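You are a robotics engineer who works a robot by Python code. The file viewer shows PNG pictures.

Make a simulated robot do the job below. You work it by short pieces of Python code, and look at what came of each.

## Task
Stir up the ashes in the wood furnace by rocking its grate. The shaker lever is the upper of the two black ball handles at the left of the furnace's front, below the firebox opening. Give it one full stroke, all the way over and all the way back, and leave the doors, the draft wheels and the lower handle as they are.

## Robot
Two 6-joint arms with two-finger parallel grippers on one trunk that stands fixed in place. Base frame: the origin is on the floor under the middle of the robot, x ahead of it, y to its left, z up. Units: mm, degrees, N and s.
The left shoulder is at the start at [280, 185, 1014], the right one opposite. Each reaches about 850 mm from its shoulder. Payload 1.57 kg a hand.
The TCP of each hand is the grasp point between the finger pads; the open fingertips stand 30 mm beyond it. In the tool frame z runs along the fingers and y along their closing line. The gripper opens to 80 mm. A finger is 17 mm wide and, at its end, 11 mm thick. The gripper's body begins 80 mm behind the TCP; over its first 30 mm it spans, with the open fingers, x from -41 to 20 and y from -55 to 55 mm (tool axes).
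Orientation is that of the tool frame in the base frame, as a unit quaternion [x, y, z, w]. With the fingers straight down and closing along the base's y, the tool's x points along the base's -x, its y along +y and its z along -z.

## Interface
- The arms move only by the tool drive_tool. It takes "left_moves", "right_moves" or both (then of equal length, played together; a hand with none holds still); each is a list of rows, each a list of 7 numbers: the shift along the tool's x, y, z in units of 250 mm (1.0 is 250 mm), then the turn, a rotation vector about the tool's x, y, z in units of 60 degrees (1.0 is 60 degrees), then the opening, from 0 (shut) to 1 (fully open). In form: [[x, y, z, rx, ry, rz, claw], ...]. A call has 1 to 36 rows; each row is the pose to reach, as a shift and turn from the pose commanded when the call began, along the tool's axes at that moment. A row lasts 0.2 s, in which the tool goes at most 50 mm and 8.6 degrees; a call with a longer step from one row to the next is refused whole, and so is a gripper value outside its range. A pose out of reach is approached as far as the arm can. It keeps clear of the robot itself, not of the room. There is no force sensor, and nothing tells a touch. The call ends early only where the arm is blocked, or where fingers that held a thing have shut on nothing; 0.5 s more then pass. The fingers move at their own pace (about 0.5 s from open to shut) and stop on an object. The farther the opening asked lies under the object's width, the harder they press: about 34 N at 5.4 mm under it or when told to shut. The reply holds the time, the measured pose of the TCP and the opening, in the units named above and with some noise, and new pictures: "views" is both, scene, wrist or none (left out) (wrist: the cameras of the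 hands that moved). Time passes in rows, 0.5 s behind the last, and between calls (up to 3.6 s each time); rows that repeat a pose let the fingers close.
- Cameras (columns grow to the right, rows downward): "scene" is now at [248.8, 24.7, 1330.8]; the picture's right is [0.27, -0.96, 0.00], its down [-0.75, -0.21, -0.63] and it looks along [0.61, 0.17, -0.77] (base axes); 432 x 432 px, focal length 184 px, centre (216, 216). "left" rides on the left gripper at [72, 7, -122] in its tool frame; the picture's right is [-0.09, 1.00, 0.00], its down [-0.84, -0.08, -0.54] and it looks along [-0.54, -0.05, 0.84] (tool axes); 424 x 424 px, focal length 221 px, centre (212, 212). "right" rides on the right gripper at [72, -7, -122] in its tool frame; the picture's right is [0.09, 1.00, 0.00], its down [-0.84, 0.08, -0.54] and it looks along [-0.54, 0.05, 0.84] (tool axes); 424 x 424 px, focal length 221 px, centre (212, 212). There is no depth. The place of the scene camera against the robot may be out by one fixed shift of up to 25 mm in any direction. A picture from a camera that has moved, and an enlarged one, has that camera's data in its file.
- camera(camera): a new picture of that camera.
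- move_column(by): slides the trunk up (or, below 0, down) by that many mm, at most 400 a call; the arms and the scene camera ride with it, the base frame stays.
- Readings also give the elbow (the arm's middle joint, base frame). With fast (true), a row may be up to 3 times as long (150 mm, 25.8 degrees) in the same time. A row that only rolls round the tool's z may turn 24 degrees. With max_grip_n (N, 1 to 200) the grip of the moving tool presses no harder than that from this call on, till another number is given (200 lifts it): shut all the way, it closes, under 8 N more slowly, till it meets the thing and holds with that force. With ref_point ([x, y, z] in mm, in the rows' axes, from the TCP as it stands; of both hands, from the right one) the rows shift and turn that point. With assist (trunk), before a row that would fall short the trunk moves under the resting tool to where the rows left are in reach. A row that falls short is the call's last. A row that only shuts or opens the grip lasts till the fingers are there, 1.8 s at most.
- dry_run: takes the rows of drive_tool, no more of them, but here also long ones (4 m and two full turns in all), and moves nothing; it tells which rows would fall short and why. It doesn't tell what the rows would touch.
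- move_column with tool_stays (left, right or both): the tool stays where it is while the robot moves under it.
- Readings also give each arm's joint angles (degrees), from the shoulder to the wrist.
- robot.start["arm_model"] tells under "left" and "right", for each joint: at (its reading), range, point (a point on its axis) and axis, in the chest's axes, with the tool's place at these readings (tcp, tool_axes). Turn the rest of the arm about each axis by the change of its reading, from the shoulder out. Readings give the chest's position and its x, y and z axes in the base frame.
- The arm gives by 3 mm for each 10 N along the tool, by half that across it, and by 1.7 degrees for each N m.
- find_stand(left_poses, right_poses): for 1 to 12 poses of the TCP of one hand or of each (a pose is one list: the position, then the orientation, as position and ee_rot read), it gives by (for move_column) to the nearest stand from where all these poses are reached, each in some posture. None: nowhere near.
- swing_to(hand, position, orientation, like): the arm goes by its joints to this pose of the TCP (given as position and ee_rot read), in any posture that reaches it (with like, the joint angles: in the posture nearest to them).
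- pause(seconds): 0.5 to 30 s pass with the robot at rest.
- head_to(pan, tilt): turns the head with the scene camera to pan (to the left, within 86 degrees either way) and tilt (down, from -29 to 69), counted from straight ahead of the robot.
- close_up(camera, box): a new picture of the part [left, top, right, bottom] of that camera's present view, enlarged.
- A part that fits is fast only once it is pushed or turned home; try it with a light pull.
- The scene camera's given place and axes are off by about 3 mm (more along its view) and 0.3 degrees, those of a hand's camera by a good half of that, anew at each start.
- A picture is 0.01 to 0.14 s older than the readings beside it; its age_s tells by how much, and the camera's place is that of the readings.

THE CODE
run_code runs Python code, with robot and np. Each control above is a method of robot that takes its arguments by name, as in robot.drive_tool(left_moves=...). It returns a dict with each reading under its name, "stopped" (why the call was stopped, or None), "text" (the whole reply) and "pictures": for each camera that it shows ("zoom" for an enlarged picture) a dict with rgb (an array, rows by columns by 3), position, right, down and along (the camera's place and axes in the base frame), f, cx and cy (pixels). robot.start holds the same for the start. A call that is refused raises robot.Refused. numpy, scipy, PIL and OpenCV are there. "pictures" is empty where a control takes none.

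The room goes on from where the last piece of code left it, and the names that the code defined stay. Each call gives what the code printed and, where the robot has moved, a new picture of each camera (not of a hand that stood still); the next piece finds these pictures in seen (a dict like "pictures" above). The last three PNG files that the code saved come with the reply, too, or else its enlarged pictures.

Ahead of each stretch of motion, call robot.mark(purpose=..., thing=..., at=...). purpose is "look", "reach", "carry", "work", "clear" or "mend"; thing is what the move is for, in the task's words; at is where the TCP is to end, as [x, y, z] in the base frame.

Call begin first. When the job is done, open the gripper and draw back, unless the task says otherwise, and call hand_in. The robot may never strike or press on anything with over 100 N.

Request:
begin()

```text
The code runs in /workdir/runs/start0.
time_s: 0.0
left_position: [489.3, 293.5, 673.1]
left_ee_rot: [0.0, 1.0, 0.0, -0.001]
left_gripper_width: 79.9
left_joint angles: [27.3, 52.0, 0.0, 143.6, 0.2, -15.6, -27.6]
left_elbow: [528.4, 316.2, 1187.2]
right_position: [510.9, -189.3, 697.7]
right_ee_rot: [-0.001, 1.0, 0.0, -0.001]
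right_gripper_width: 79.8
right_joint angles: [1.1, 46.5, 0.0, 146.7, 0.0, -13.1, -1.1]
right_elbow: [542.6, -189.7, 1215.8]
trunk travel left (down, up): [-609.0, 381.0]
chest position: [280.6, -1.2, 1013.5]
chest axes: [[1.0, -0.0002, -0.0001], [0.0002, 1.0, 0.0], [0.0001, 0.0, 1.0]]
head pan, tilt: [15.5, 50.8]
at 0 s; pictures: scene, right, left
```

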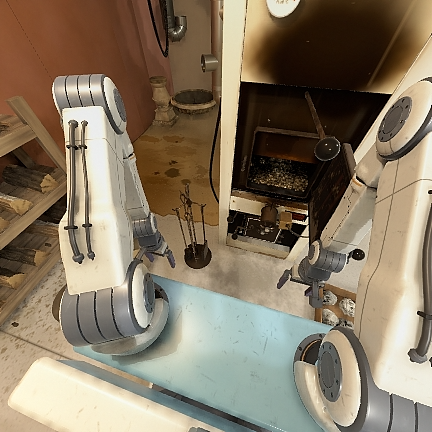

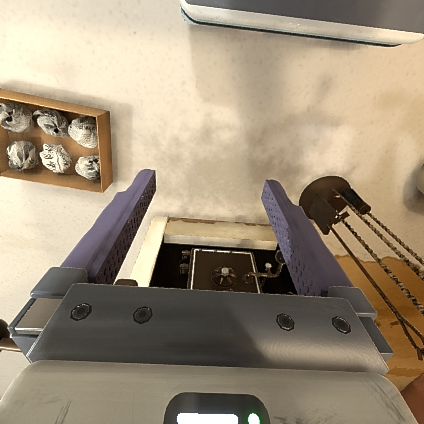

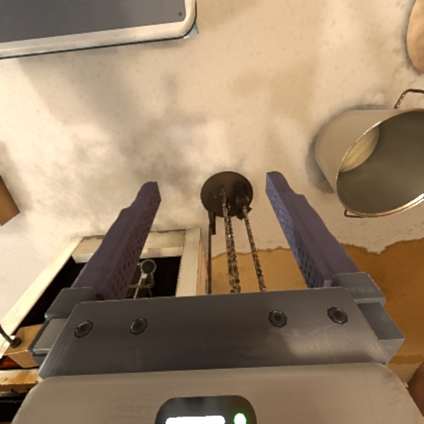

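```python
print(robot.start['text'])
print({k:v for k,v in robot.start['pictures']['scene'].items() if k!='rgb'})
r=robot.close_up(camera='scene',box=[215,170,325,280])
print({k:v for k,v in r['pictures']['zoom'].items() if k!='rgb'})
z1=r['pictures']['zoom']
r=robot.close_up(camera='scene',box=[200,60,400,260])
r=robot.close_up(camera='right',box=[160,200,320,360])
zr=r['pictures']['zoom']
print(robot.start['arm_model'])
```

```text
time_s: 0.0
left_position: [489.3, 293.5, 673.1]
left_ee_rot: [0.0, 1.0, 0.0, -0.001]
left_gripper_width: 79.9
left_joint angles: [27.3, 52.0, 0.0, 143.6, 0.2, -15.6, -27.6]
left_elbow: [528.4, 316.2, 1187.2]
right_position: [510.9, -189.3, 697.7]
right_ee_rot: [-0.001, 1.0, 0.0, -0.001]
right_gripper_width: 79.8
right_joint angles: [1.1, 46.5, 0.0, 146.7, 0.0, -13.1, -1.1]
right_elbow: [542.6, -189.7, 1215.8]
trunk travel left (down, up): [-609.0, 381.0]
chest position: [280.6, -1.2, 1013.5]
chest axes: [[1.0, -0.0002, -0.0001], [0.0002, 1.0, 0.0], [0.0001, 0.0, 1.0]]
head pan, tilt: [15.5, 50.8]
{'position': array([ 248.8,   24.7, 1330.8]), 'right': array([ 0.2676, -0.9635,  0.    ]), 'down': array([-0.7467, -0.2074, -0.632 ]), 'along': array([ 0.609 ,  0.1691, -0.7749]), 'f': 183.7, 'cx': 216.0, 'cy': 216.0, 'age_s': 0.033}
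{'position': array([ 248.8,   24.7, 1330.8]), 'right': array([ 0.2676, -0.9635,  0.    ]), 'down': array([-0.7467, -0.2074, -0.632 ]), 'along': array([ 0.609 ,  0.1691, -0.7749]), 'f': 721.4, 'cx': 3.9, 'cy': 180.7, 'age_s': 0.033}
{'left': {'at': [27.31, 52.03, 0.0, 143.58, 0.24, -15.56, -27.58], 'range': [[-112.0, 112.0], [-18.0, 155.0], [0.0, 0.0], [2.0, 147.0], [-164.0, 164.0], [-115.0, 115.0], [-172.0, 172.0]], 'point': [[-0.1, 185.0, -99.9], [-0.1, 185.0, 0.1], [69.0, 220.6, 60.8], [249.5, 313.8, 174.3], [257.6, 318.0, 75.0], [210.2, 293.5, -115.9], [210.1, 293.6, -185.9]], 'axis': [[-0.0001, 0.0, 1.0], [-0.4588, 0.8886, 0.0], [0.0, 0.0, 0.0], [-0.4588, 0.8886, 0.0], [0.2391, 0.1235, 0.9631], [-0.4624, 0.8867, 0.0011], [0.0013, -0.0006, 1.0]], 'slides': [False, False, False, False, False, False, False], 'tcp': [209.9, 293.7, -340.9], 'tool_axes': [[-1.0, 0.0006, 0.0013], [0.0006, 1.0, 0.0006], [-0.0013, 0.0006, -1.0]]}, 'right': {'at': [1.08, 46.52, 0.0, 146.68, -0.01, -13.15, -1.07], 'range': [[-112.0, 112.0], [-18.0, 155.0], [0.0, 0.0], [2.0, 147.0], [-164.0, 164.0], [-115.0, 115.0], [-172.0, 172.0]], 'point': [[-0.1, -185.0, -99.9], [-0.1, -185.0, 0.1], [71.4, -186.4, 68.0], [262.7, -190.0, 200.5], [276.0, -190.2, 101.6], [230.8, -189.4, -91.3], [230.7, -189.4, -161.3]], 'axis': [[0.0001, 0.0, -1.0], [0.0189, 0.9998, 0.0], [0.0, 0.0, 0.0], [0.0189, 0.9998, 0.0], [-0.2282, 0.0043, -0.9736], [0.0188, 0.9998, 0.0], [-0.0008, 0.0001, -1.0]], 'slides': [False, False, False, False, False, False, False], 'tcp': [230.6, -189.4, -316.3], 'tool_axes': [[-1.0, 0.0001, 0.0008], [0.0001, 1.0, 0.0001], [-0.0008, 0.0001, -1.0]]}}
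at 0 s; pictures: 002_zoom.png, 003_zoom.png, 004_zoom.png
```

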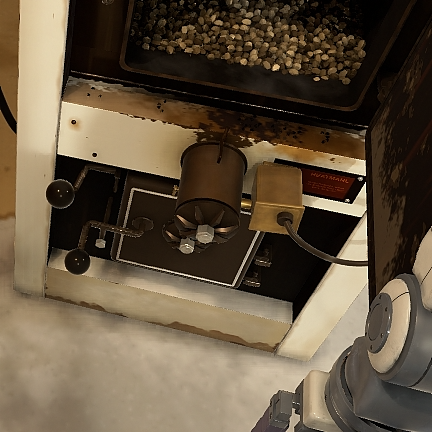

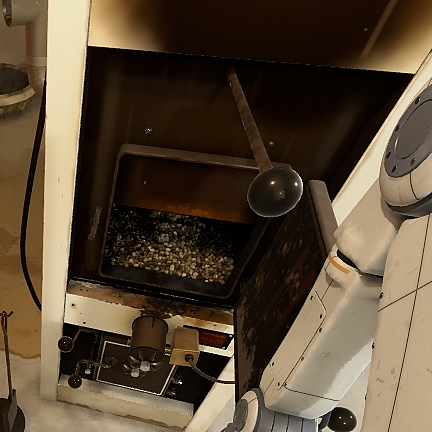

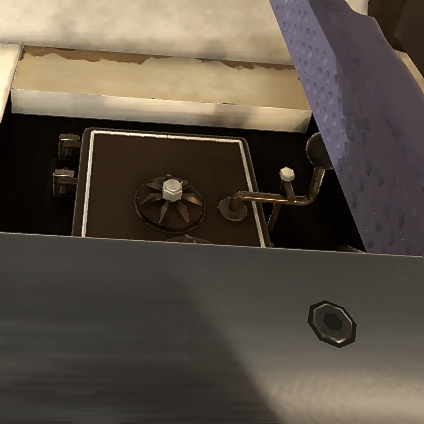

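```python
r=robot.close_up(camera='scene',box=[220,200,265,245])
z2=r['pictures']['zoom']
r=robot.close_up(camera='left',box=[115,235,195,315])
zl=r['pictures']['zoom']
print({k:v for k,v in zl.items() if k!='rgb'})
r=robot.close_up(camera='right',box=[235,235,305,305])
zr2=r['pictures']['zoom']
print({k:v for k,v in zr2.items() if k!='rgb'})
```

```text
{'position': array([418.4, 298.9, 794.8]), 'right': array([9.130e-02, 9.958e-01, 8.000e-04]), 'down': array([ 0.8371, -0.0772,  0.5416]), 'along': array([ 0.5394, -0.0488, -0.8407]), 'f': 1173.3, 'cx': 514.1, 'cy': -121.9, 'age_s': 0.025}
{'position': array([ 438.4, -196.6,  819.4]), 'right': array([-9.190e-02,  9.958e-01,  6.000e-04]), 'down': array([0.8367, 0.0769, 0.5422]), 'along': array([ 0.5399,  0.0504, -0.8402]), 'f': 1340.9, 'cx': -139.3, 'cy': -139.3, 'age_s': 0.033}
at 0 s; pictures: 005_zoom.png, 006_zoom.png, 007_zoom.png
```

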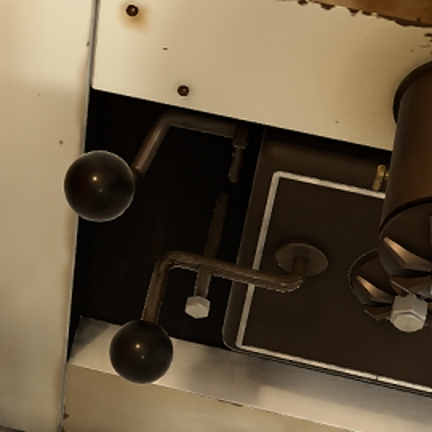

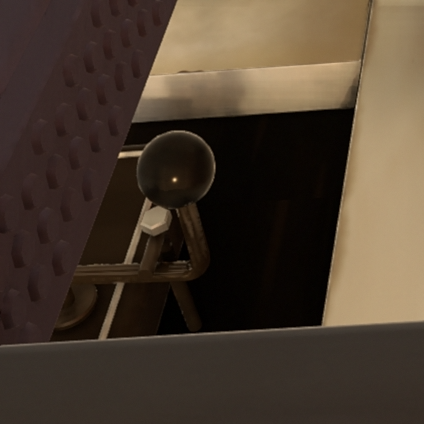

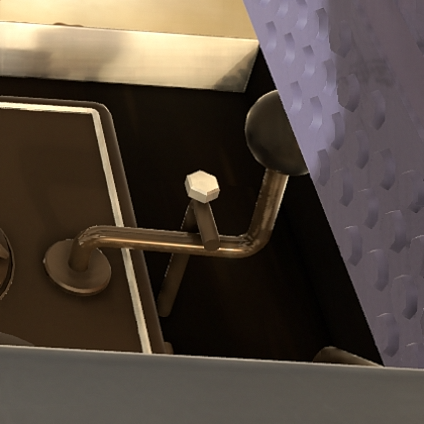

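```python
from PIL import Image
from scipy.spatial.transform import Rotation as Rot
def ray(p,u,v):
    d=np.array(p['along'])+np.array(p['right'])*(u-p['cx'])/p['f']+np.array(p['down'])*(v-p['cy'])/p['f']
    return np.array(p['position'],float),d/np.linalg.norm(d)
def tri(*rs):
    A=np.zeros((3,3));b=np.zeros(3)
    for o,d in rs:
        M=np.eye(3)-np.outer(d,d);A+=M;b+=M@o
    x=np.linalg.solve(A,b)
    return x.round(1),[round(float(np.linalg.norm(np.cross(x-o,d))),1) for o,d in rs]
def proj(p,X):
    d=np.array(X)-p['position'];z=d@p['along']
    return np.array([p['cx']+p['f']*(d@p['right'])/z,p['cy']+p['f']*(d@p['down'])/z])
def bright(p,name,g=0.5,s=2):
    a=(255*(p['rgb']/255.)**g).astype(np.uint8)
    Image.fromarray(a).resize((a.shape[1]*s,a.shape[0]*s),Image.LANCZOS).save(name)
print('low ball',tri(ray(z2,141,351),ray(zl,176,169),ray(zr2,290,132)))
print('low ball hands',tri(ray(zl,176,169),ray(zr2,290,132)))
print('bolt',tri(ray(z2,197,308),ray(zl,155,221),ray(zr2,202,186)))
print('bolt hands',tri(ray(zl,155,221),ray(zr2,202,186)))
print('elbow',tri(ray(z2,166,259),ray(zl,197,270),ray(zr2,250,247)))
print('pivot',tri(ray(z2,301,259),ray(zr2,77,267)))
print(ray(z2,99,186), z2['f'])
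r=robot.close_up(camera='scene',box=[224,205,254,235])
z3=r['pictures']['zoom']
bright(z3,'a.png',0.45)
bright(z2,'b.png',0.45)
```

```text
low ball (array([900.2,  69.8, 326. ]), [12.4, 7.4, 5.7])
low ball hands (array([897.2,  63.3, 325.8]), [0.4, 0.4])
bolt (array([953.9,  40.2, 313.9]), [12.3, 6.9, 6.1])
bolt hands (array([951.9,  33.6, 313.5]), [0.2, 0.2])
elbow (array([974.1,  66.7, 335.5]), [13.4, 7.5, 6.6])
pivot (array([1035. ,  -14.1,  297.9]), [3.6, 3.6])
(array([ 248.8,   24.7, 1330.8]), array([ 0.61418186,  0.08993022, -0.78402372])) 1763.4
at 0 s; pictures: a.png, b.png
```

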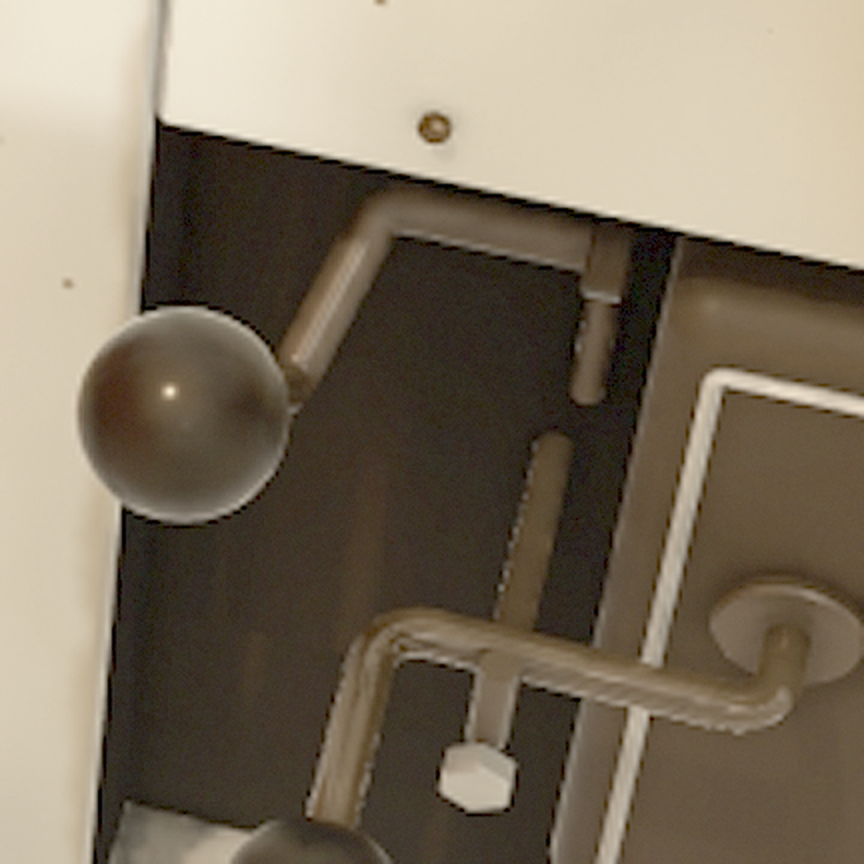

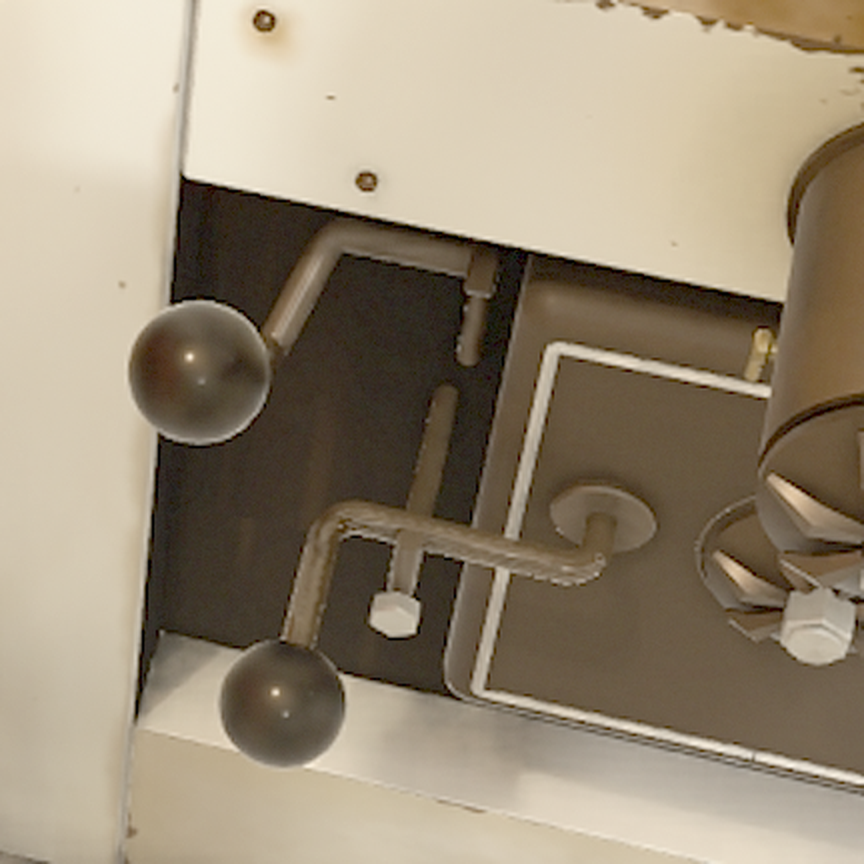

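```python
r=robot.close_up(camera='scene',box=[280,130,420,320]); zd=r['pictures']['zoom']; bright(zd,'a.png',0.6)
r=robot.camera(camera='right'); pr=r['pictures']['right']; bright(pr,'b.png',0.6)
r=robot.camera(camera='left'); pl=r['pictures']['left']; bright(pl,'c.png',0.6)
print({k:v for k,v in zd.items() if k!='rgb'}, zd['rgb'].shape)
```

```text
{'position': array([ 248.8,   24.7, 1330.8]), 'right': array([ 0.2676, -0.9635,  0.    ]), 'down': array([-0.7467, -0.2074, -0.632 ]), 'along': array([ 0.609 ,  0.1691, -0.7749]), 'f': 417.6, 'cx': -59.1, 'cy': 195.5, 'age_s': 0.033} (432, 432, 3)
at 0 s; pictures: a.png, b.png, c.png
```

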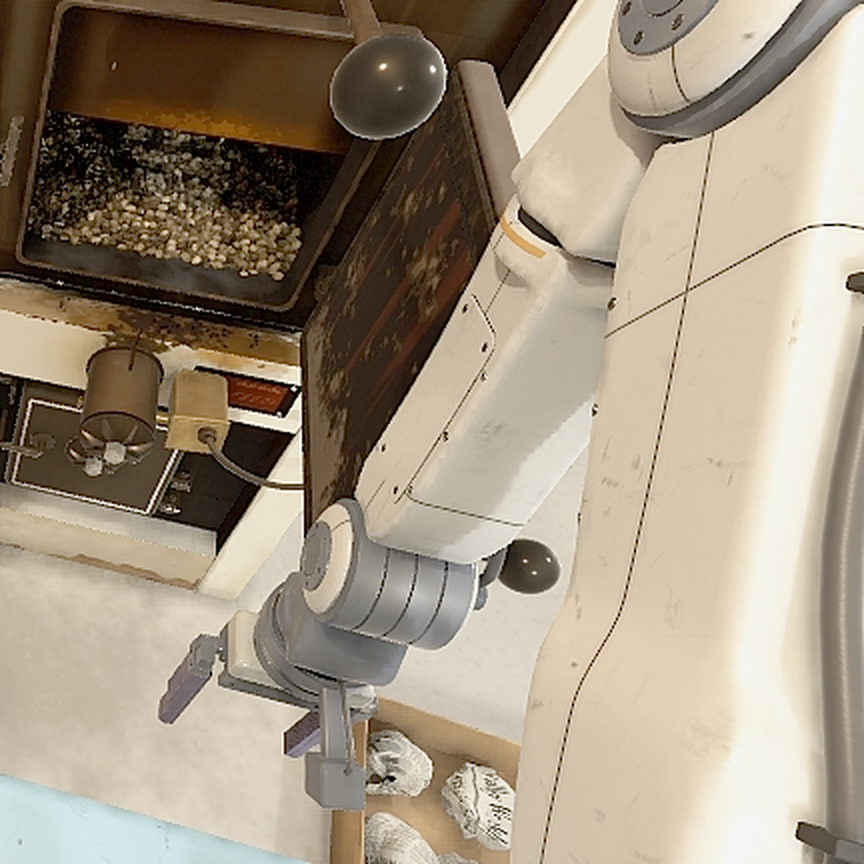

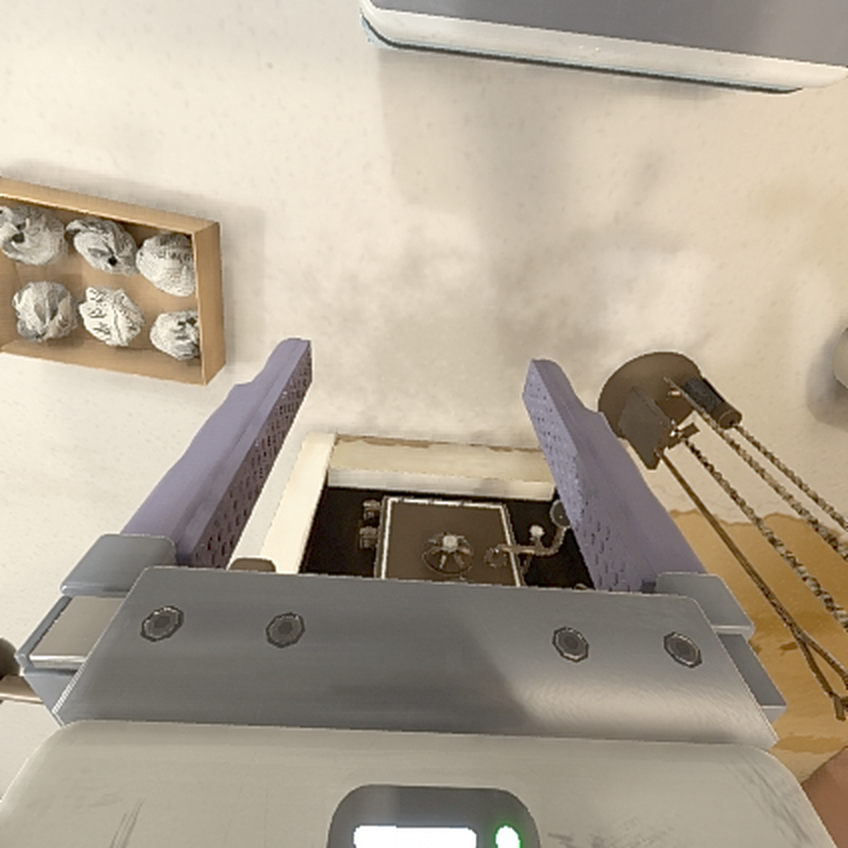

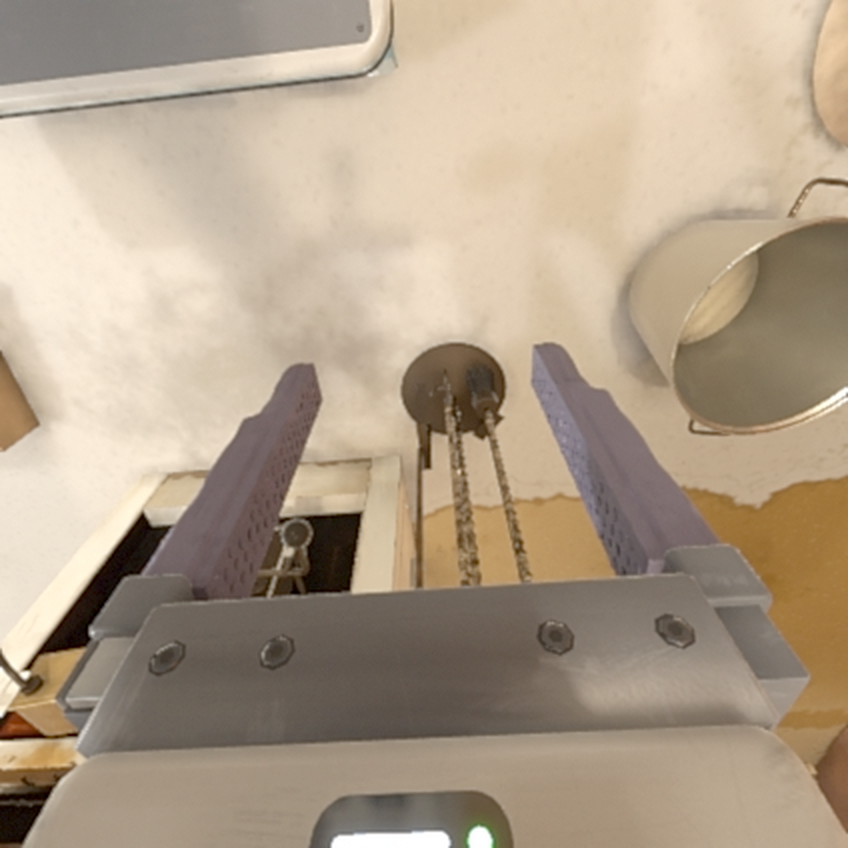

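```python
ps=robot.start['pictures']['scene']
def hit(r,ax,val):
    o,d=r;return (o+d*(val-o[ax])/d[ax]).round(1)
print('door ball',tri(ray(zd,264,283),ray(pr,-3,328)))
for z in (550,600,650,700): print('door corner',hit(ray(pr,126,281),2,z))
print('stand base',hit(ray(pl,227,195),2,10),hit(ray(pr,326,200),2,10),hit(ray(ps,198,256),2,10))
print('furnace corners',hit(ray(pl,200,228),2,0),hit(ray(pl,72,237),2,0),hit(ray(pr,154,216),2,0),hit(ray(z1,310,360),2,0),hit(ray(z1,14,292),2,0))
for x in (780,810,840): print('stand top',hit(ray(ps,186,187),0,x),hit(ray(ps,203,205),0,x),hit(ray(ps,176,210),0,x))
for x in (880,900,920): print('ball',hit(ray(z2,99.5,186),0,x))
for x in (650,700,750,800,850): print('big ball',hit(ray(zd,194,43),0,x))
def quat(z,y):
    z=np.array(z,float);z/=np.linalg.norm(z);y=np.array(y,float);y-=z*(y@z);y/=np.linalg.norm(y)
    return Rot.from_matrix(np.c_[np.cross(y,z),y,z])
qh=quat([1,0,0],[0,1,0]); print(qh.as_matrix())
print(robot.find_stand(left_poses=[[750,100,500,*qh.as_quat()],[900,100,500,*qh.as_quat()],[900,60,400,*qh.as_quat()]])['text'])
r=robot.close_up(camera='scene',box=[150,170,260,280])
```

```text
door ball (array([ 728.3, -430.3,  668.9]), [3.3, 3.3])
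door corner [ 774. -322.  550.]
door corner [ 711.7 -298.7  600. ]
door corner [ 649.4 -275.4  650. ]
door corner [ 587.1 -252.2  700. ]
stand base [846.6 320.8  10. ] [854.8 323.9  10. ] [857.  340.7  10. ]
furnace corners [1008.3  191.5    0. ] [1005.5 -401.3    0. ] [1009.7 -402.9    0. ] [1015.5 -391.2    0. ] [1007.8  213.3    0. ]
stand top [780.  304.  805.9] [780.  233.7 714. ] [780.  380.9 634.1]
stand top [810.  319.8 776.2] [810.  245.5 679.2] [810.  401.  594.8]
stand top [840.  335.5 746.6] [840.  257.3 644.3] [840.  421.2 555.5]
ball [880.  116.8 525.2]
ball [900.  119.8 499.6]
ball [920.  122.7 474.1]
big ball [ 650.  -105.6 1121.7]
big ball [ 700.  -121.9 1095.6]
big ball [ 750.  -138.1 1069.6]
big ball [ 800.  -154.4 1043.5]
big ball [ 850.  -170.6 1017.4]
[[ 0.  0.  1.]
 [ 0.  1.  0.]
 [-1.  0.  0.]]
by: -400.0
at 0 s; pictures: scene, 013_zoom.png
```

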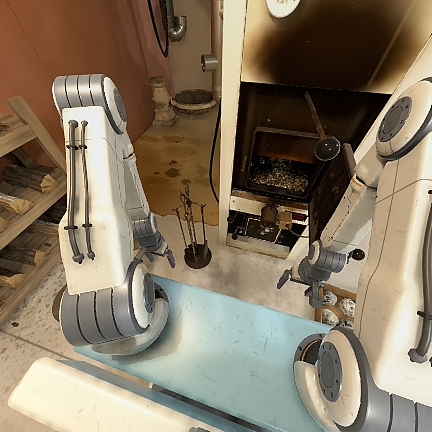

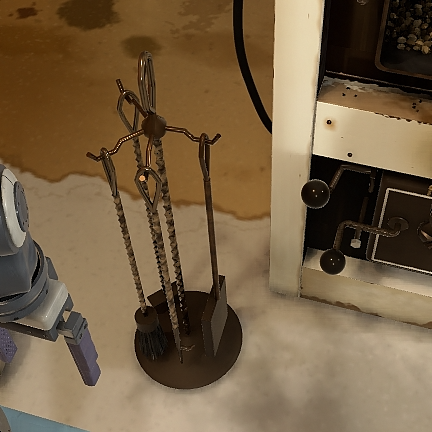

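```python
r=robot.close_up(camera='scene',box=[280,85,360,165]); zb=r['pictures']['zoom']; bright(zb,'a.png',0.5)
r=robot.close_up(camera='scene',box=[300,60,432,192]); ze=r['pictures']['zoom']; bright(ze,'b.png',0.8)
print({k:v for k,v in zb.items() if k!='rgb'})
print({k:v for k,v in ze.items() if k!='rgb'})
```

```text
{'position': array([ 248.8,   24.7, 1330.8]), 'right': array([ 0.2676, -0.9635,  0.    ]), 'down': array([-0.7467, -0.2074, -0.632 ]), 'along': array([ 0.609 ,  0.1691, -0.7749]), 'f': 991.9, 'cx': -345.6, 'cy': 707.4, 'age_s': 0.033}
{'position': array([ 248.8,   24.7, 1330.8]), 'right': array([ 0.2676, -0.9635,  0.    ]), 'down': array([-0.7467, -0.2074, -0.632 ]), 'along': array([ 0.609 ,  0.1691, -0.7749]), 'f': 601.2, 'cx': -274.9, 'cy': 510.5, 'age_s': 0.033}
at 0 s; pictures: a.png, b.png
```

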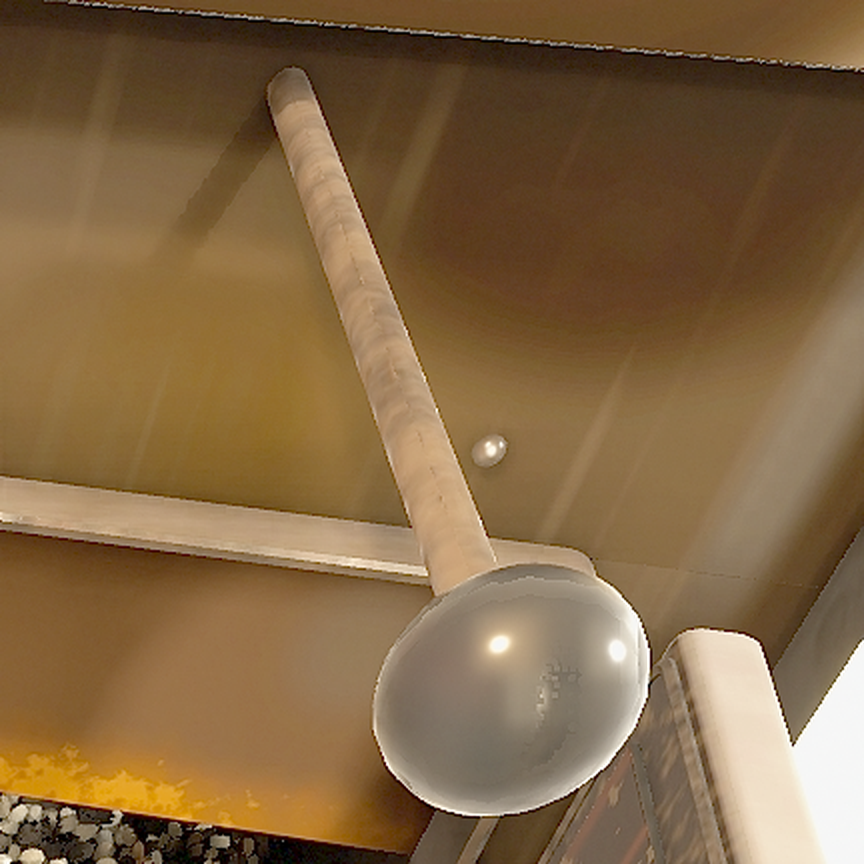

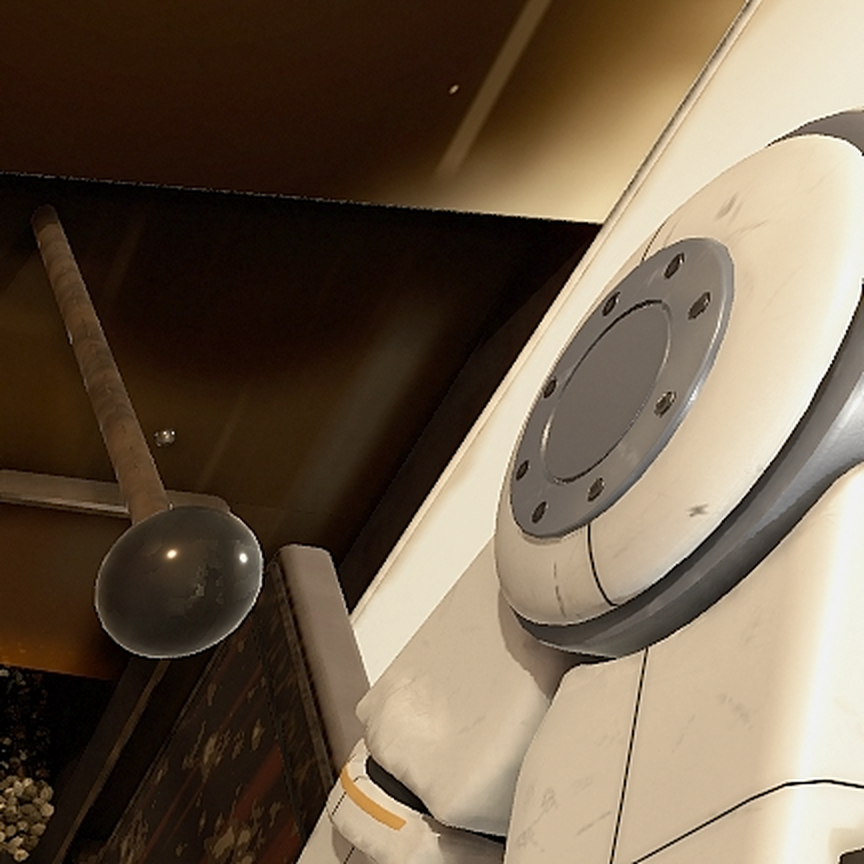

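```python
robot.mark(purpose='reach',thing='shaker lever',at=[489,293,273])
r=robot.move_column(by=-400)
print(r['text'])
st=r
r=robot.camera(camera='scene'); ps2=r['pictures']['scene']
print(proj(ps2,[900,120,500]),proj(ps2,[900,83,326]))
c=proj(ps2,[950,70,440])
r=robot.close_up(camera='scene',box=[int(c[0]-36),int(c[1]-30),int(c[0]+36),int(c[1]+42)]); z4=r['pictures']['zoom']; bright(z4,'a.png',0.5)
print({k:v for k,v in z4.items() if k!='rgb'})
```

```text
time_s: 5.5
left_position: [489.4, 293.3, 273.7]
left_ee_rot: [0.001, 1.0, 0.0, -0.001]
left_gripper_width: 79.9
left_joint angles: [27.3, 52.0, 0.0, 143.6, 0.2, -15.6, -27.6]
left_elbow: [531.6, 311.2, 788.6]
right_position: [510.1, -188.9, 298.5]
right_ee_rot: [-0.001, 1.0, 0.0, -0.001]
right_gripper_width: 79.8
right_joint angles: [1.1, 46.5, 0.0, 146.6, 0.0, -13.1, -1.0]
right_elbow: [542.9, -189.8, 815.4]
trunk travel left (down, up): [-209.0, 781.0]
chest position: [280.2, -0.3, 615.4]
chest axes: [[1.0, 0.0, -0.0001], [0.0, 1.0, 0.0], [0.0001, 0.0, 1.0]]
head pan, tilt: [15.5, 50.8]
[236.3069014  158.61919256] [240.80483268 191.72998714]
{'position': array([248.8,  24.7, 931.4]), 'right': array([ 0.2678, -0.9635,  0.    ]), 'down': array([-0.7466, -0.2075, -0.632 ]), 'along': array([ 0.6089,  0.1693, -0.7749]), 'f': 1102.1, 'cx': 24.0, 'cy': 486.0, 'age_s': 0.038}
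at 6 s; pictures: scene, right, left, a.png
```

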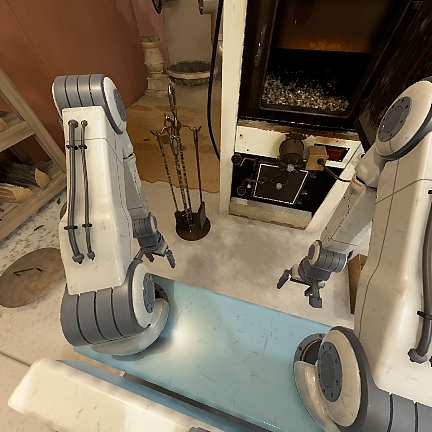

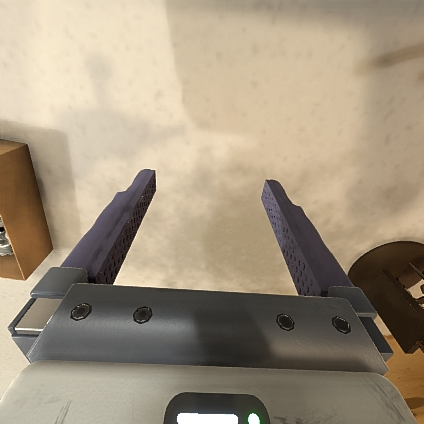

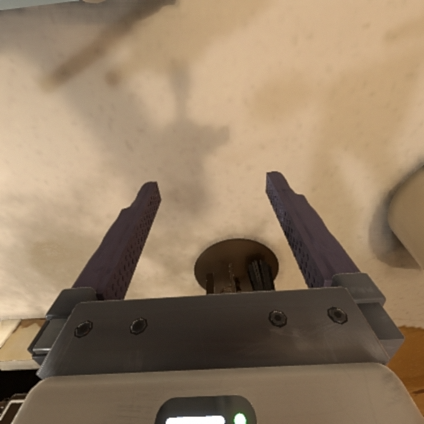

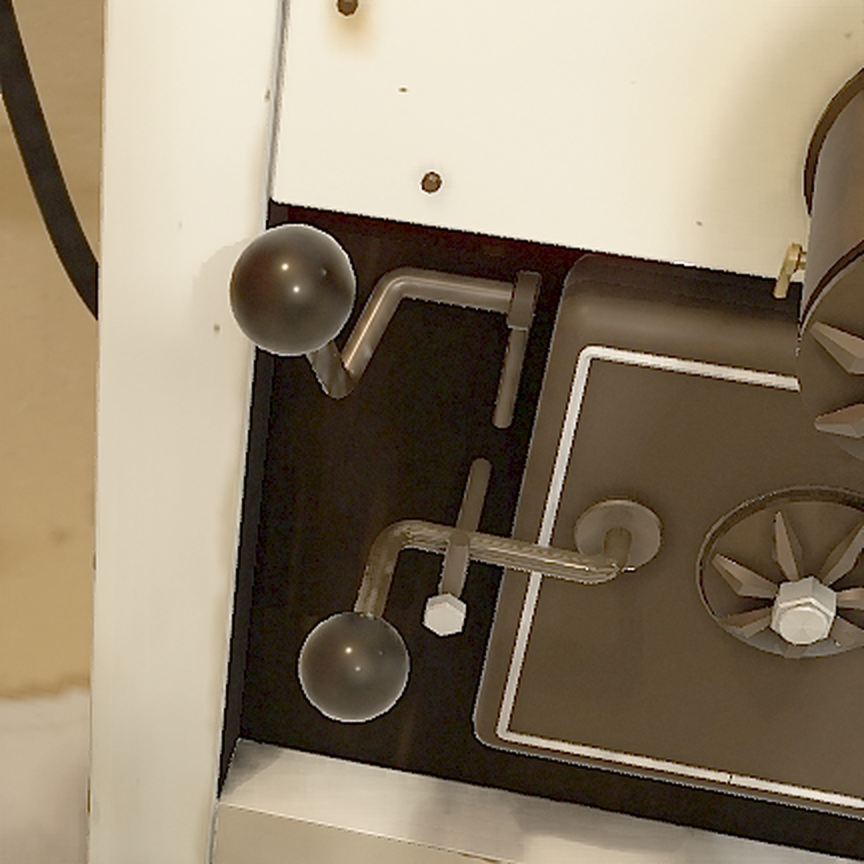

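```python
r=robot.close_up(camera='scene',box=[229,144,265,180]); z5=r['pictures']['zoom']; bright(z5,'a.png',0.45)
def T2(a,b,pa=z3): return tri(ray(pa,a[0]/2,a[1]/2),ray(z4,b[0]/2,b[1]/2))
print('ball',T2((185,415),(293,289)))
print('low ball',T2((282,703),(354,667),z2))
print('bolt',T2((478,778),(445,614)))
print('bend1',T2((290,390),(339,385)))
print('bend2',T2((385,212),(397,281)))
print('hub join',T2((590,250),(512,297)))
print('hub bottom',T2((602,297),(519,325)))
print('stub end',T2((587,400),(501,424)))
print('latch top',T2((553,437),(481,462)))
print('door pivot',T2((790,630),(618,535)))
print('screw',T2((434,127),(431,182)))
print('panel corner',T2((161,122),(272,201)))
```

```text
ball (array([902.4, 119.7, 496.4]), [0.0, 0.0])
low ball (array([899.6,  80.8, 334.4]), [0.3, 0.3])
bolt (array([951.9,  51.3, 324.2]), [0.0, 0.0])
bend1 (array([996.1, 110.6, 393.8]), [0.4, 0.4])
bend2 (array([1028.1,   97.1,  423.7]), [0.4, 0.4])
hub join (array([1029.2,   51. ,  423.8]), [0.1, 0.1])
hub bottom (array([1023.4,   46.2,  415.7]), [0.2, 0.2])
stub end (array([1044.7,   46. ,  352.7]), [0.1, 0.1])
latch top (array([1054.2,   52.1,  324.5]), [0.3, 0.3])
door pivot (array([1000.2,  -10.6,  340.6]), [0.1, 0.1])
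screw (array([1003. ,   87.1,  483.3]), [0.1, 0.1])
panel corner (array([1005.3,  146.2,  464.5]), [0.1, 0.1])
at 6 s; pictures: a.png
```

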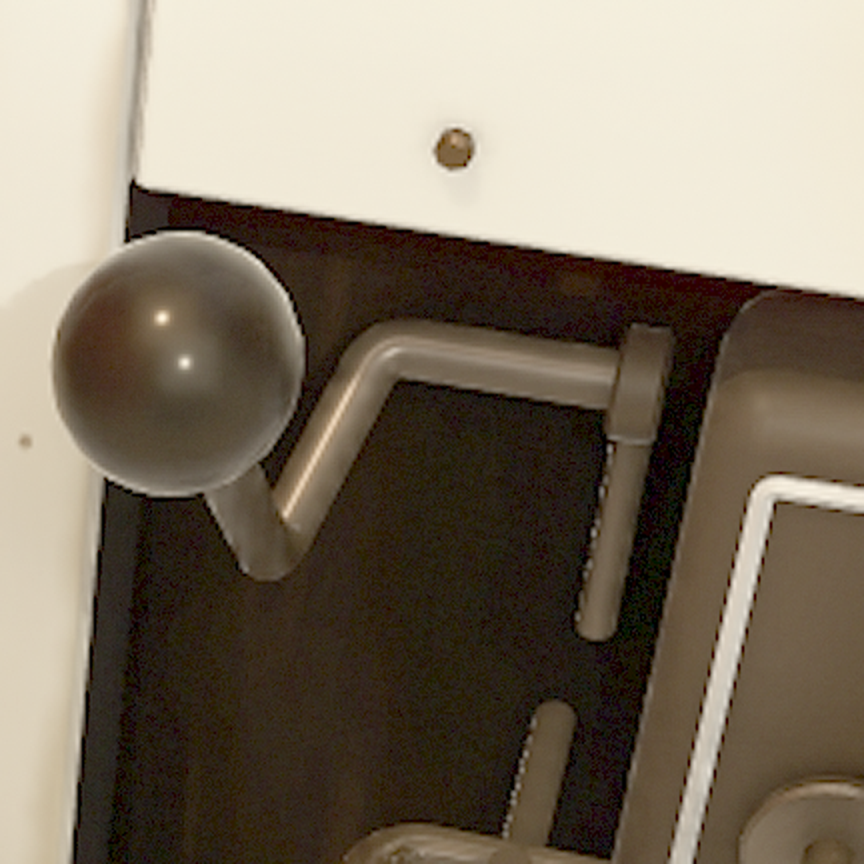

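```python
from scipy.spatial.transform import Slerp
cmdP=np.array([489.4,293.4,273.4]); cmdR=Rot.from_quat([0,1,0,-0.0007])
def pitchR(p): 
    p=np.radians(p); return quat([np.cos(p),0,-np.sin(p)],[0,1,0])
def rows_for(poses):
    out=[]
    for P,R,g in poses:
        out.append([*(cmdR.inv().apply(np.array(P)-cmdP)/250),*(np.degrees((cmdR.inv()*R).as_rotvec())/60),g])
    return [[float(v) for v in r] for r in out]
def go(poses,**kw):
    global cmdP,cmdR
    r=robot.drive_tool(left_moves=rows_for(poses),**kw)
    cmdP=np.array(poses[-1][0],float);cmdR=poses[-1][1]
    e=np.array(r['left_position'])-cmdP
    er=np.degrees((Rot.from_quat(r['left_ee_rot'])*cmdR.inv()).as_rotvec())
    print('stopped',r['stopped'],'pos',r['left_position'],'err',e.round(1),'tool',cmdR.inv().apply(e).round(1),'rot err',er.round(2),'w',r['left_gripper_width'],'chest',r['chest position'])
    return r
ball=np.array([901,102,487.])
pre=ball-100*pitchR(25).apply([0,0,1])
N=16; poses=[]
for i in range(1,N+1):
    t=i/N; s=t*t*(3-2*t); sr=s**1.25
    poses.append((cmdP+(pre-cmdP)*s,pitchR(90-65*sr),1.0))
print(pre,robot.dry_run(left_moves=rows_for(poses))['text'])
```

```text
[810.3692213  102.         529.26182617] every row is in reach
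at 6 s; pictures: scene
```

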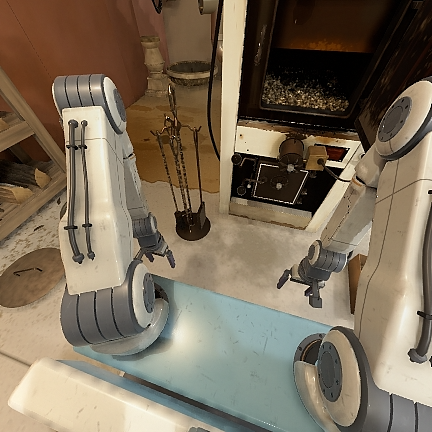

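```python
robot.mark(purpose='reach',thing='shaker lever',at=pre.round().tolist())
r=go(poses,views='wrist'); print(r['text'])
pl2=r['pictures']['left']
print(proj(pl2,ball),proj(pl2,[1028,28,414]))
c=proj(pl2,[1028,40,400])
r=robot.close_up(camera='left',box=[int(c[0]-40),int(c[1]-40),int(c[0]+40),int(c[1]+40)]); z6=r['pictures']['zoom']; bright(z6,'a.png',0.45)
r=robot.close_up(camera='left',box=[120,30,290,200]); z7=r['pictures']['zoom']; bright(z7,'b.png',0.5)
```

```text
stopped None pos [811.6, 102.2, 530.0] err [1.2 0.2 0.7] tool [-1.2  0.2  0.8] rot err [0.29 0.   0.18] w 79.9 chest [280.2, -0.3, 615.4]
time_s: 9.3
left_position: [811.6, 102.2, 530.0]
left_ee_rot: [0.0, 0.843, 0.003, 0.537]
left_gripper_width: 79.9
left_joint angles: [-14.4, 30.1, 0.0, 127.9, 19.3, -44.0, -8.1]
left_elbow: [469.9, 134.8, 882.5]
right_position: [511.5, -188.7, 297.2]
right_ee_rot: [-0.001, 1.0, 0.0, -0.001]
right_gripper_width: 79.8
right_joint angles: [1.1, 46.7, 0.0, 146.6, 0.0, -13.2, -1.0]
right_elbow: [542.9, -189.8, 815.4]
left joints allow a turn about the tool's z of: [160.0, -180.0]
trunk travel left (down, up): [-209.0, 781.0]
chest position: [280.2, -0.3, 615.4]
chest axes: [[1.0, 0.0, -0.0001], [0.0, 1.0, 0.0], [0.0001, 0.0, 1.0]]
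head pan, tilt: [15.5, 50.8]
[213.46681669 154.78917216] [164.59275084 121.19573145]
at 9 s; pictures: scene, left, a.png, b.png
```

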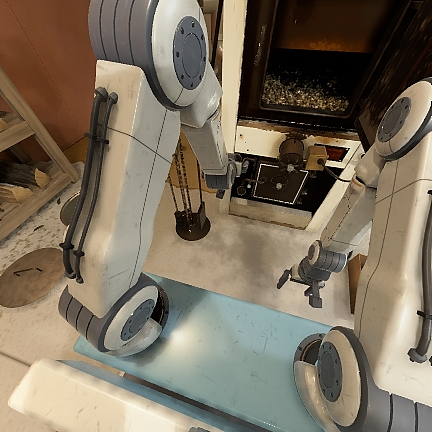

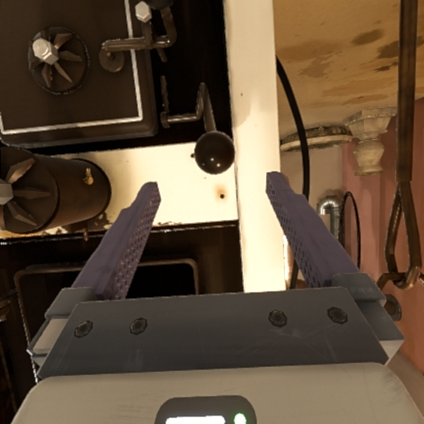

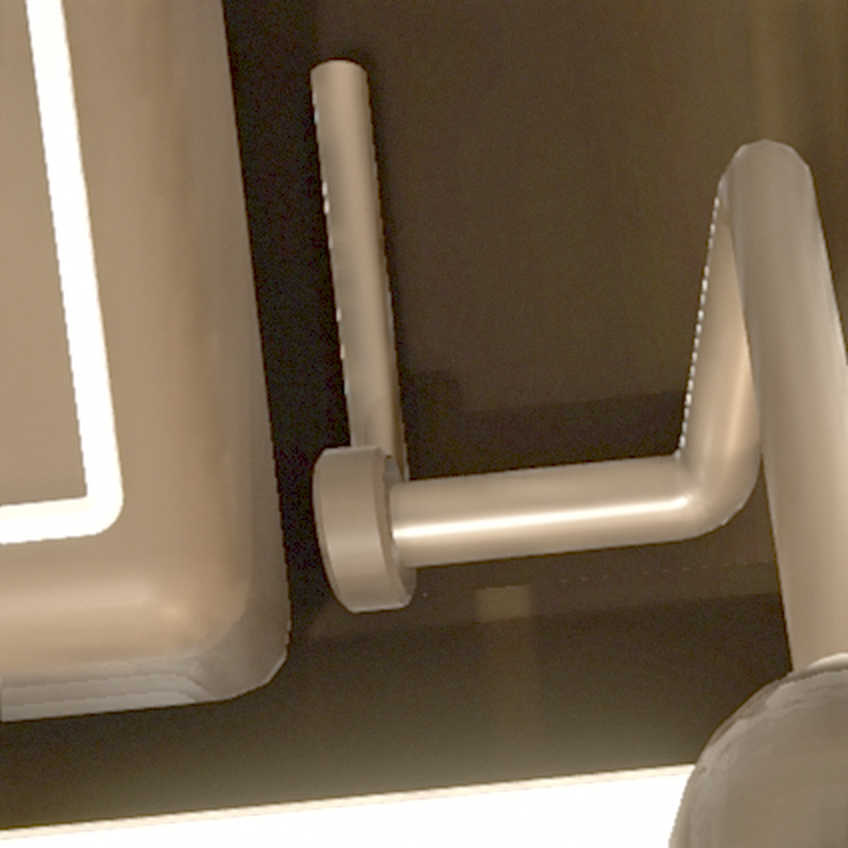

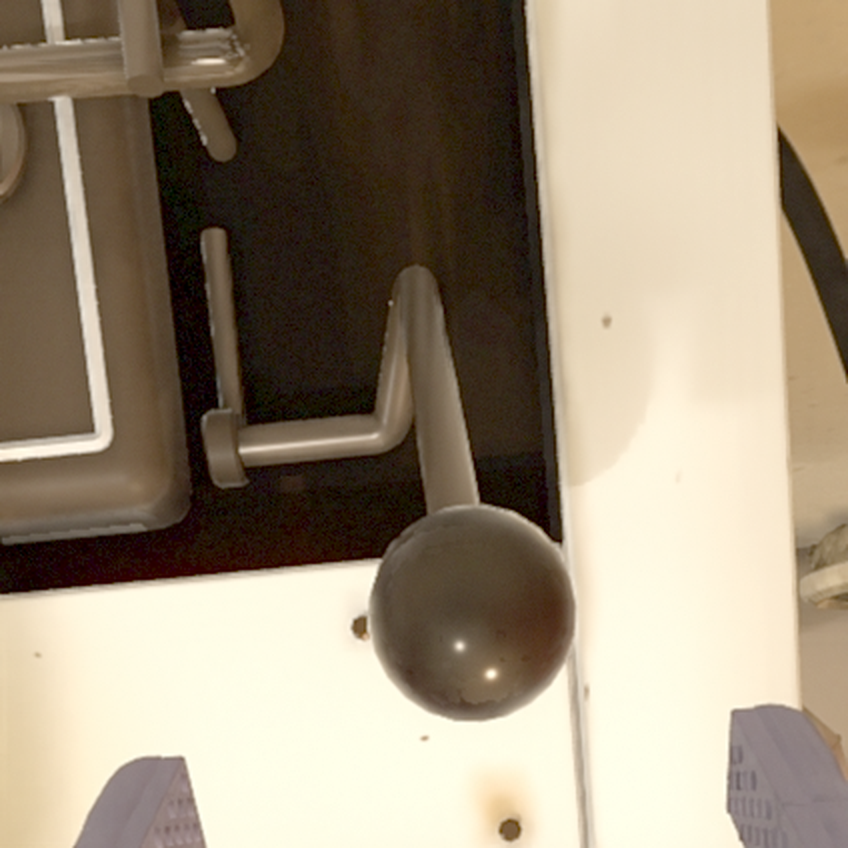

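```python
from scipy.optimize import least_squares
obs={
'ball':[(z3,185,415,1),(z5,179,363,1),(z7,473,612,0)],
'low':[(z2,282,703,1),(z4,354,667,1),(zl,352,338,0),(zr2,580,264,0)],
'bolt':[(z3,478,778,1),(z4,445,614,1),(zl,310,442,0),(zr2,404,372,0),(pl2,286,23,0)],
'hub':[(z5,640,384,1),(z6,364,528,0)],
'bend2':[(z3,385,212,1),(z5,385,346,1),(z6,712,495,0)],
'bend1':[(z3,290,390,1),(z5,268,552,1),(z6,767,185,0)],
'stub':[(z3,587,398,1),(z5,596,633,1),(z6,339,66,0)],
'screw':[(z3,434,127,1),(z5,454,148,1),(z7,362,627,0)],
'screw2':[(z2,264,20,1),(z4,347,5,1),(z7,510,829,0)],
}
names=list(obs)
def res(x):
    sh=x[:3];out=[]
    for i,n in enumerate(names):
        X=x[3+3*i:6+3*i]
        for p,u,v,s in obs[n]:
            o,d=ray(p,u/2,v/2);o=o+sh*s
            out+=list(np.cross(X-o,d)/np.linalg.norm(X-o)*500)
    return np.array(out)
x0=np.r_[0,0,0,np.tile([950,60,400],len(names))].astype(float)
s=least_squares(res,x0);print('shift',s.x[:3].round(1),'rms',np.sqrt(np.mean(s.fun**2)),abs(s.fun).max())
PT={n:s.x[3+3*i:6+3*i] for i,n in enumerate(names)}; shift=s.x[:3]
for n in names: print(n,PT[n].round(1))
o,d1=ray(z7,370/2,612/2);o,d2=ray(z7,576/2,612/2)
D=np.linalg.norm(PT['ball']-o);print('dia',2*D*np.sin(np.arccos(d1@d2)/2))
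v=PT['ball']-PT['hub'];print(np.hypot(v[0],v[2]),np.degrees(np.arctan2(v[2],-v[0])))
print('stub top',hit(ray(z6,378/2,450/2),1,PT['stub'][1]))
```

```text
shift [ -1.  -17.  -10.1] rms 0.1676123265911937 0.424527985069196
ball [903.1 103.4 484.7]
low [897.3  63.4 325.8]
bolt [952.2  34.  312.5]
hub [1031.    28.8  411.2]
bend2 [1028.8   80.7  412.3]
bend1 [994.5  94.2 384.6]
stub [1047.    29.3  340. ]
screw [1001.2   69.4  473.6]
screw2 [1001.1  107.7  536.5]
dia 42.229614093562446
147.47718450966033 29.920081606003805
stub top [1044.8   29.3  396.1]
at 9 s; pictures: none, as the robot has not moved
```

```python
ball=PT['ball'].copy(); piv=np.array([1030.,ball[1],411.6])
R0=pitchR(30)*Rot.from_euler('z',-25,degrees=True)
print(R0.as_matrix().round(2))
def arc(a,g=0.0):
    Q=Rot.from_euler('y',-a,degrees=True)
    return (piv+Q.apply(ball-piv),Q*R0,g)
print(arc(30)[0],arc(50)[0])
N=8;poses=[]
sl=Slerp([0,1],Rot.concatenate([cmdR,R0]))
for i in range(1,N+1):
    t=i/N;s=t*t*(3-2*t); u=min(1,t*1.4);u=u*u*(3-2*u)
    poses.append((cmdP+(ball-cmdP)*s,sl(u),1.0-0.15*s))
d=robot.dry_run(left_moves=rows_for(poses+[arc(a) for a in range(0,60,5)]));print(d['text'])
if 'every row is in reach' in d['text']:
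    robot.mark(purpose='reach',thing='shaker lever',at=ball.round().tolist())
    r=go(poses,views='wrist'); p=r['pictures']['left']; print(proj(p,ball)); bright(p,'a.png',0.7)
```

```text
[[-0.45 -0.21  0.87]
 [-0.42  0.91  0.  ]
 [-0.78 -0.37 -0.5 ]]
[883.56953232 103.43396406 411.51973159] [892.42782348 103.43396406 361.44240282]
every row is in reach
stopped None pos [903.5, 102.4, 484.5] err [ 0.4 -1.  -0.2] tool [ 0.5 -0.9  0.4] rot err [ 0.16  0.02 -0.24] w 67.9 chest [280.1, -0.3, 615.4]
[211.80585295 205.14053518]
at 12 s; pictures: scene, left, a.png
```

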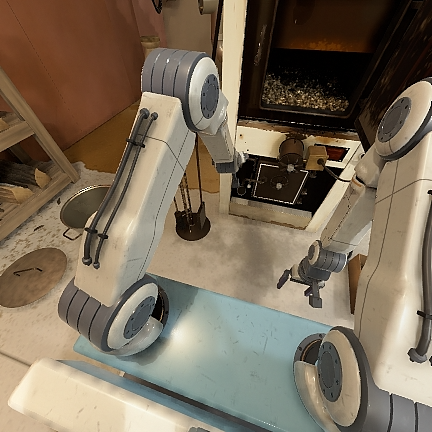

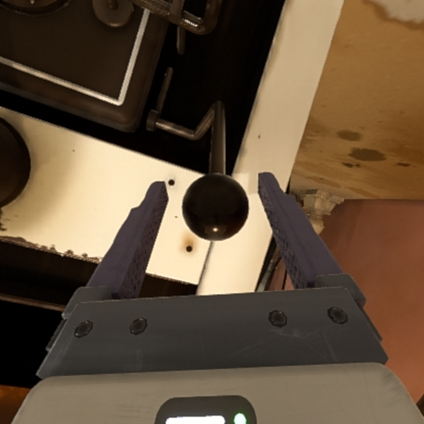

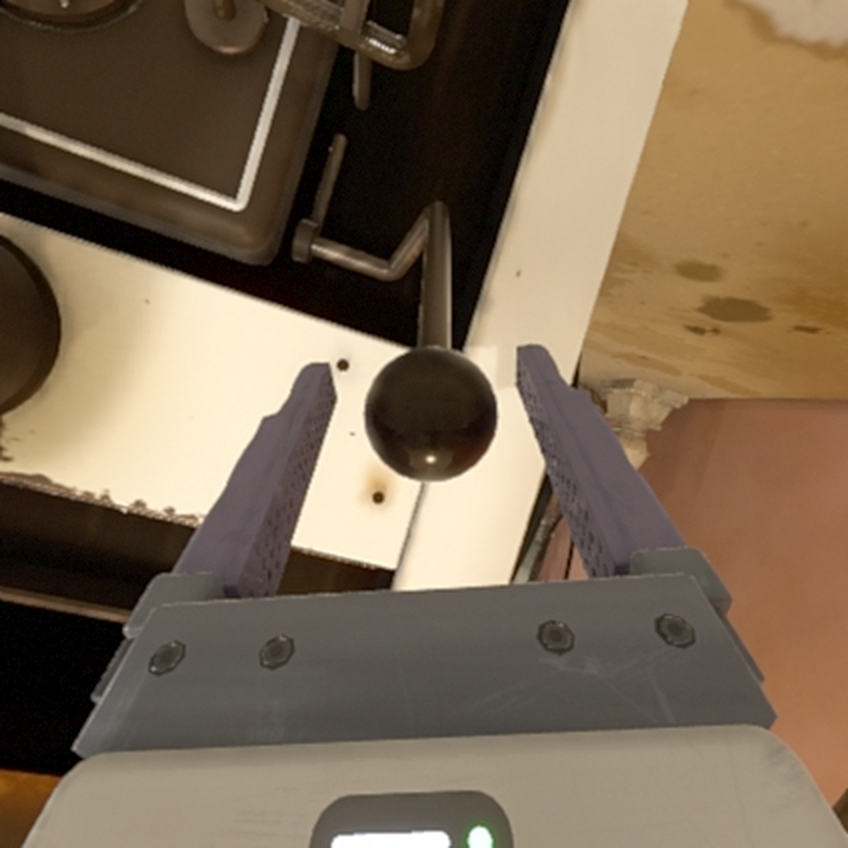

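```python
import cv2
from scipy.ndimage import map_coordinates
r2=robot.close_up(camera='left',box=[170,160,260,250]); z8=r2['pictures']['zoom']; bright(z8,'a.png',0.6)
def ballfit(p,c0,r0):
    g=cv2.GaussianBlur(p['rgb'].astype(float).mean(2),(0,0),1.2)
    D=[]
    for a in np.radians(np.arange(0,360,4)):
        rr=np.arange(r0*0.8,r0*1.2,0.5);u=c0[0]+rr*np.cos(a);v=c0[1]+rr*np.sin(a)
        pr_=map_coordinates(g,[v,u],order=1,mode='nearest');gr=np.gradient(pr_);k=gr.argmax()
        if gr[k]>5: D.append(ray(p,u[k]+.5,v[k]+.5)[1])
    D=np.array(D);keep=np.ones(len(D),bool)
    for _ in range(4):
        n=np.linalg.lstsq(D[keep],np.ones(keep.sum()),rcond=None)[0];e=abs(D@n-1);keep=e<max(3*np.median(e),1e-5)
    ang=np.arccos(1/np.linalg.norm(n));return p['position']+n/np.linalg.norm(n)*21.1/np.sin(ang),keep.sum()
b,k=ballfit(z8,((215.3-170)*424/90,(206.7-160)*424/90),33*424/90)
print(b,k,cmdR.inv().apply(b-cmdP))
print(z8['position'],p['position'],cmdP+cmdR.apply([72,7,-122]))
print(r2['text'])
```

```text
[900.59762307 105.66310679 485.53285284] 81 [-0.40446251  2.27098291 -2.60170447]
[763.2  79.2 486.1] [763.2  79.2 486.1] [763.38601738  79.34960372 486.67197146]
4.71 times; it has an f, cx and cy of its own
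at 12 s; pictures: a.png
```

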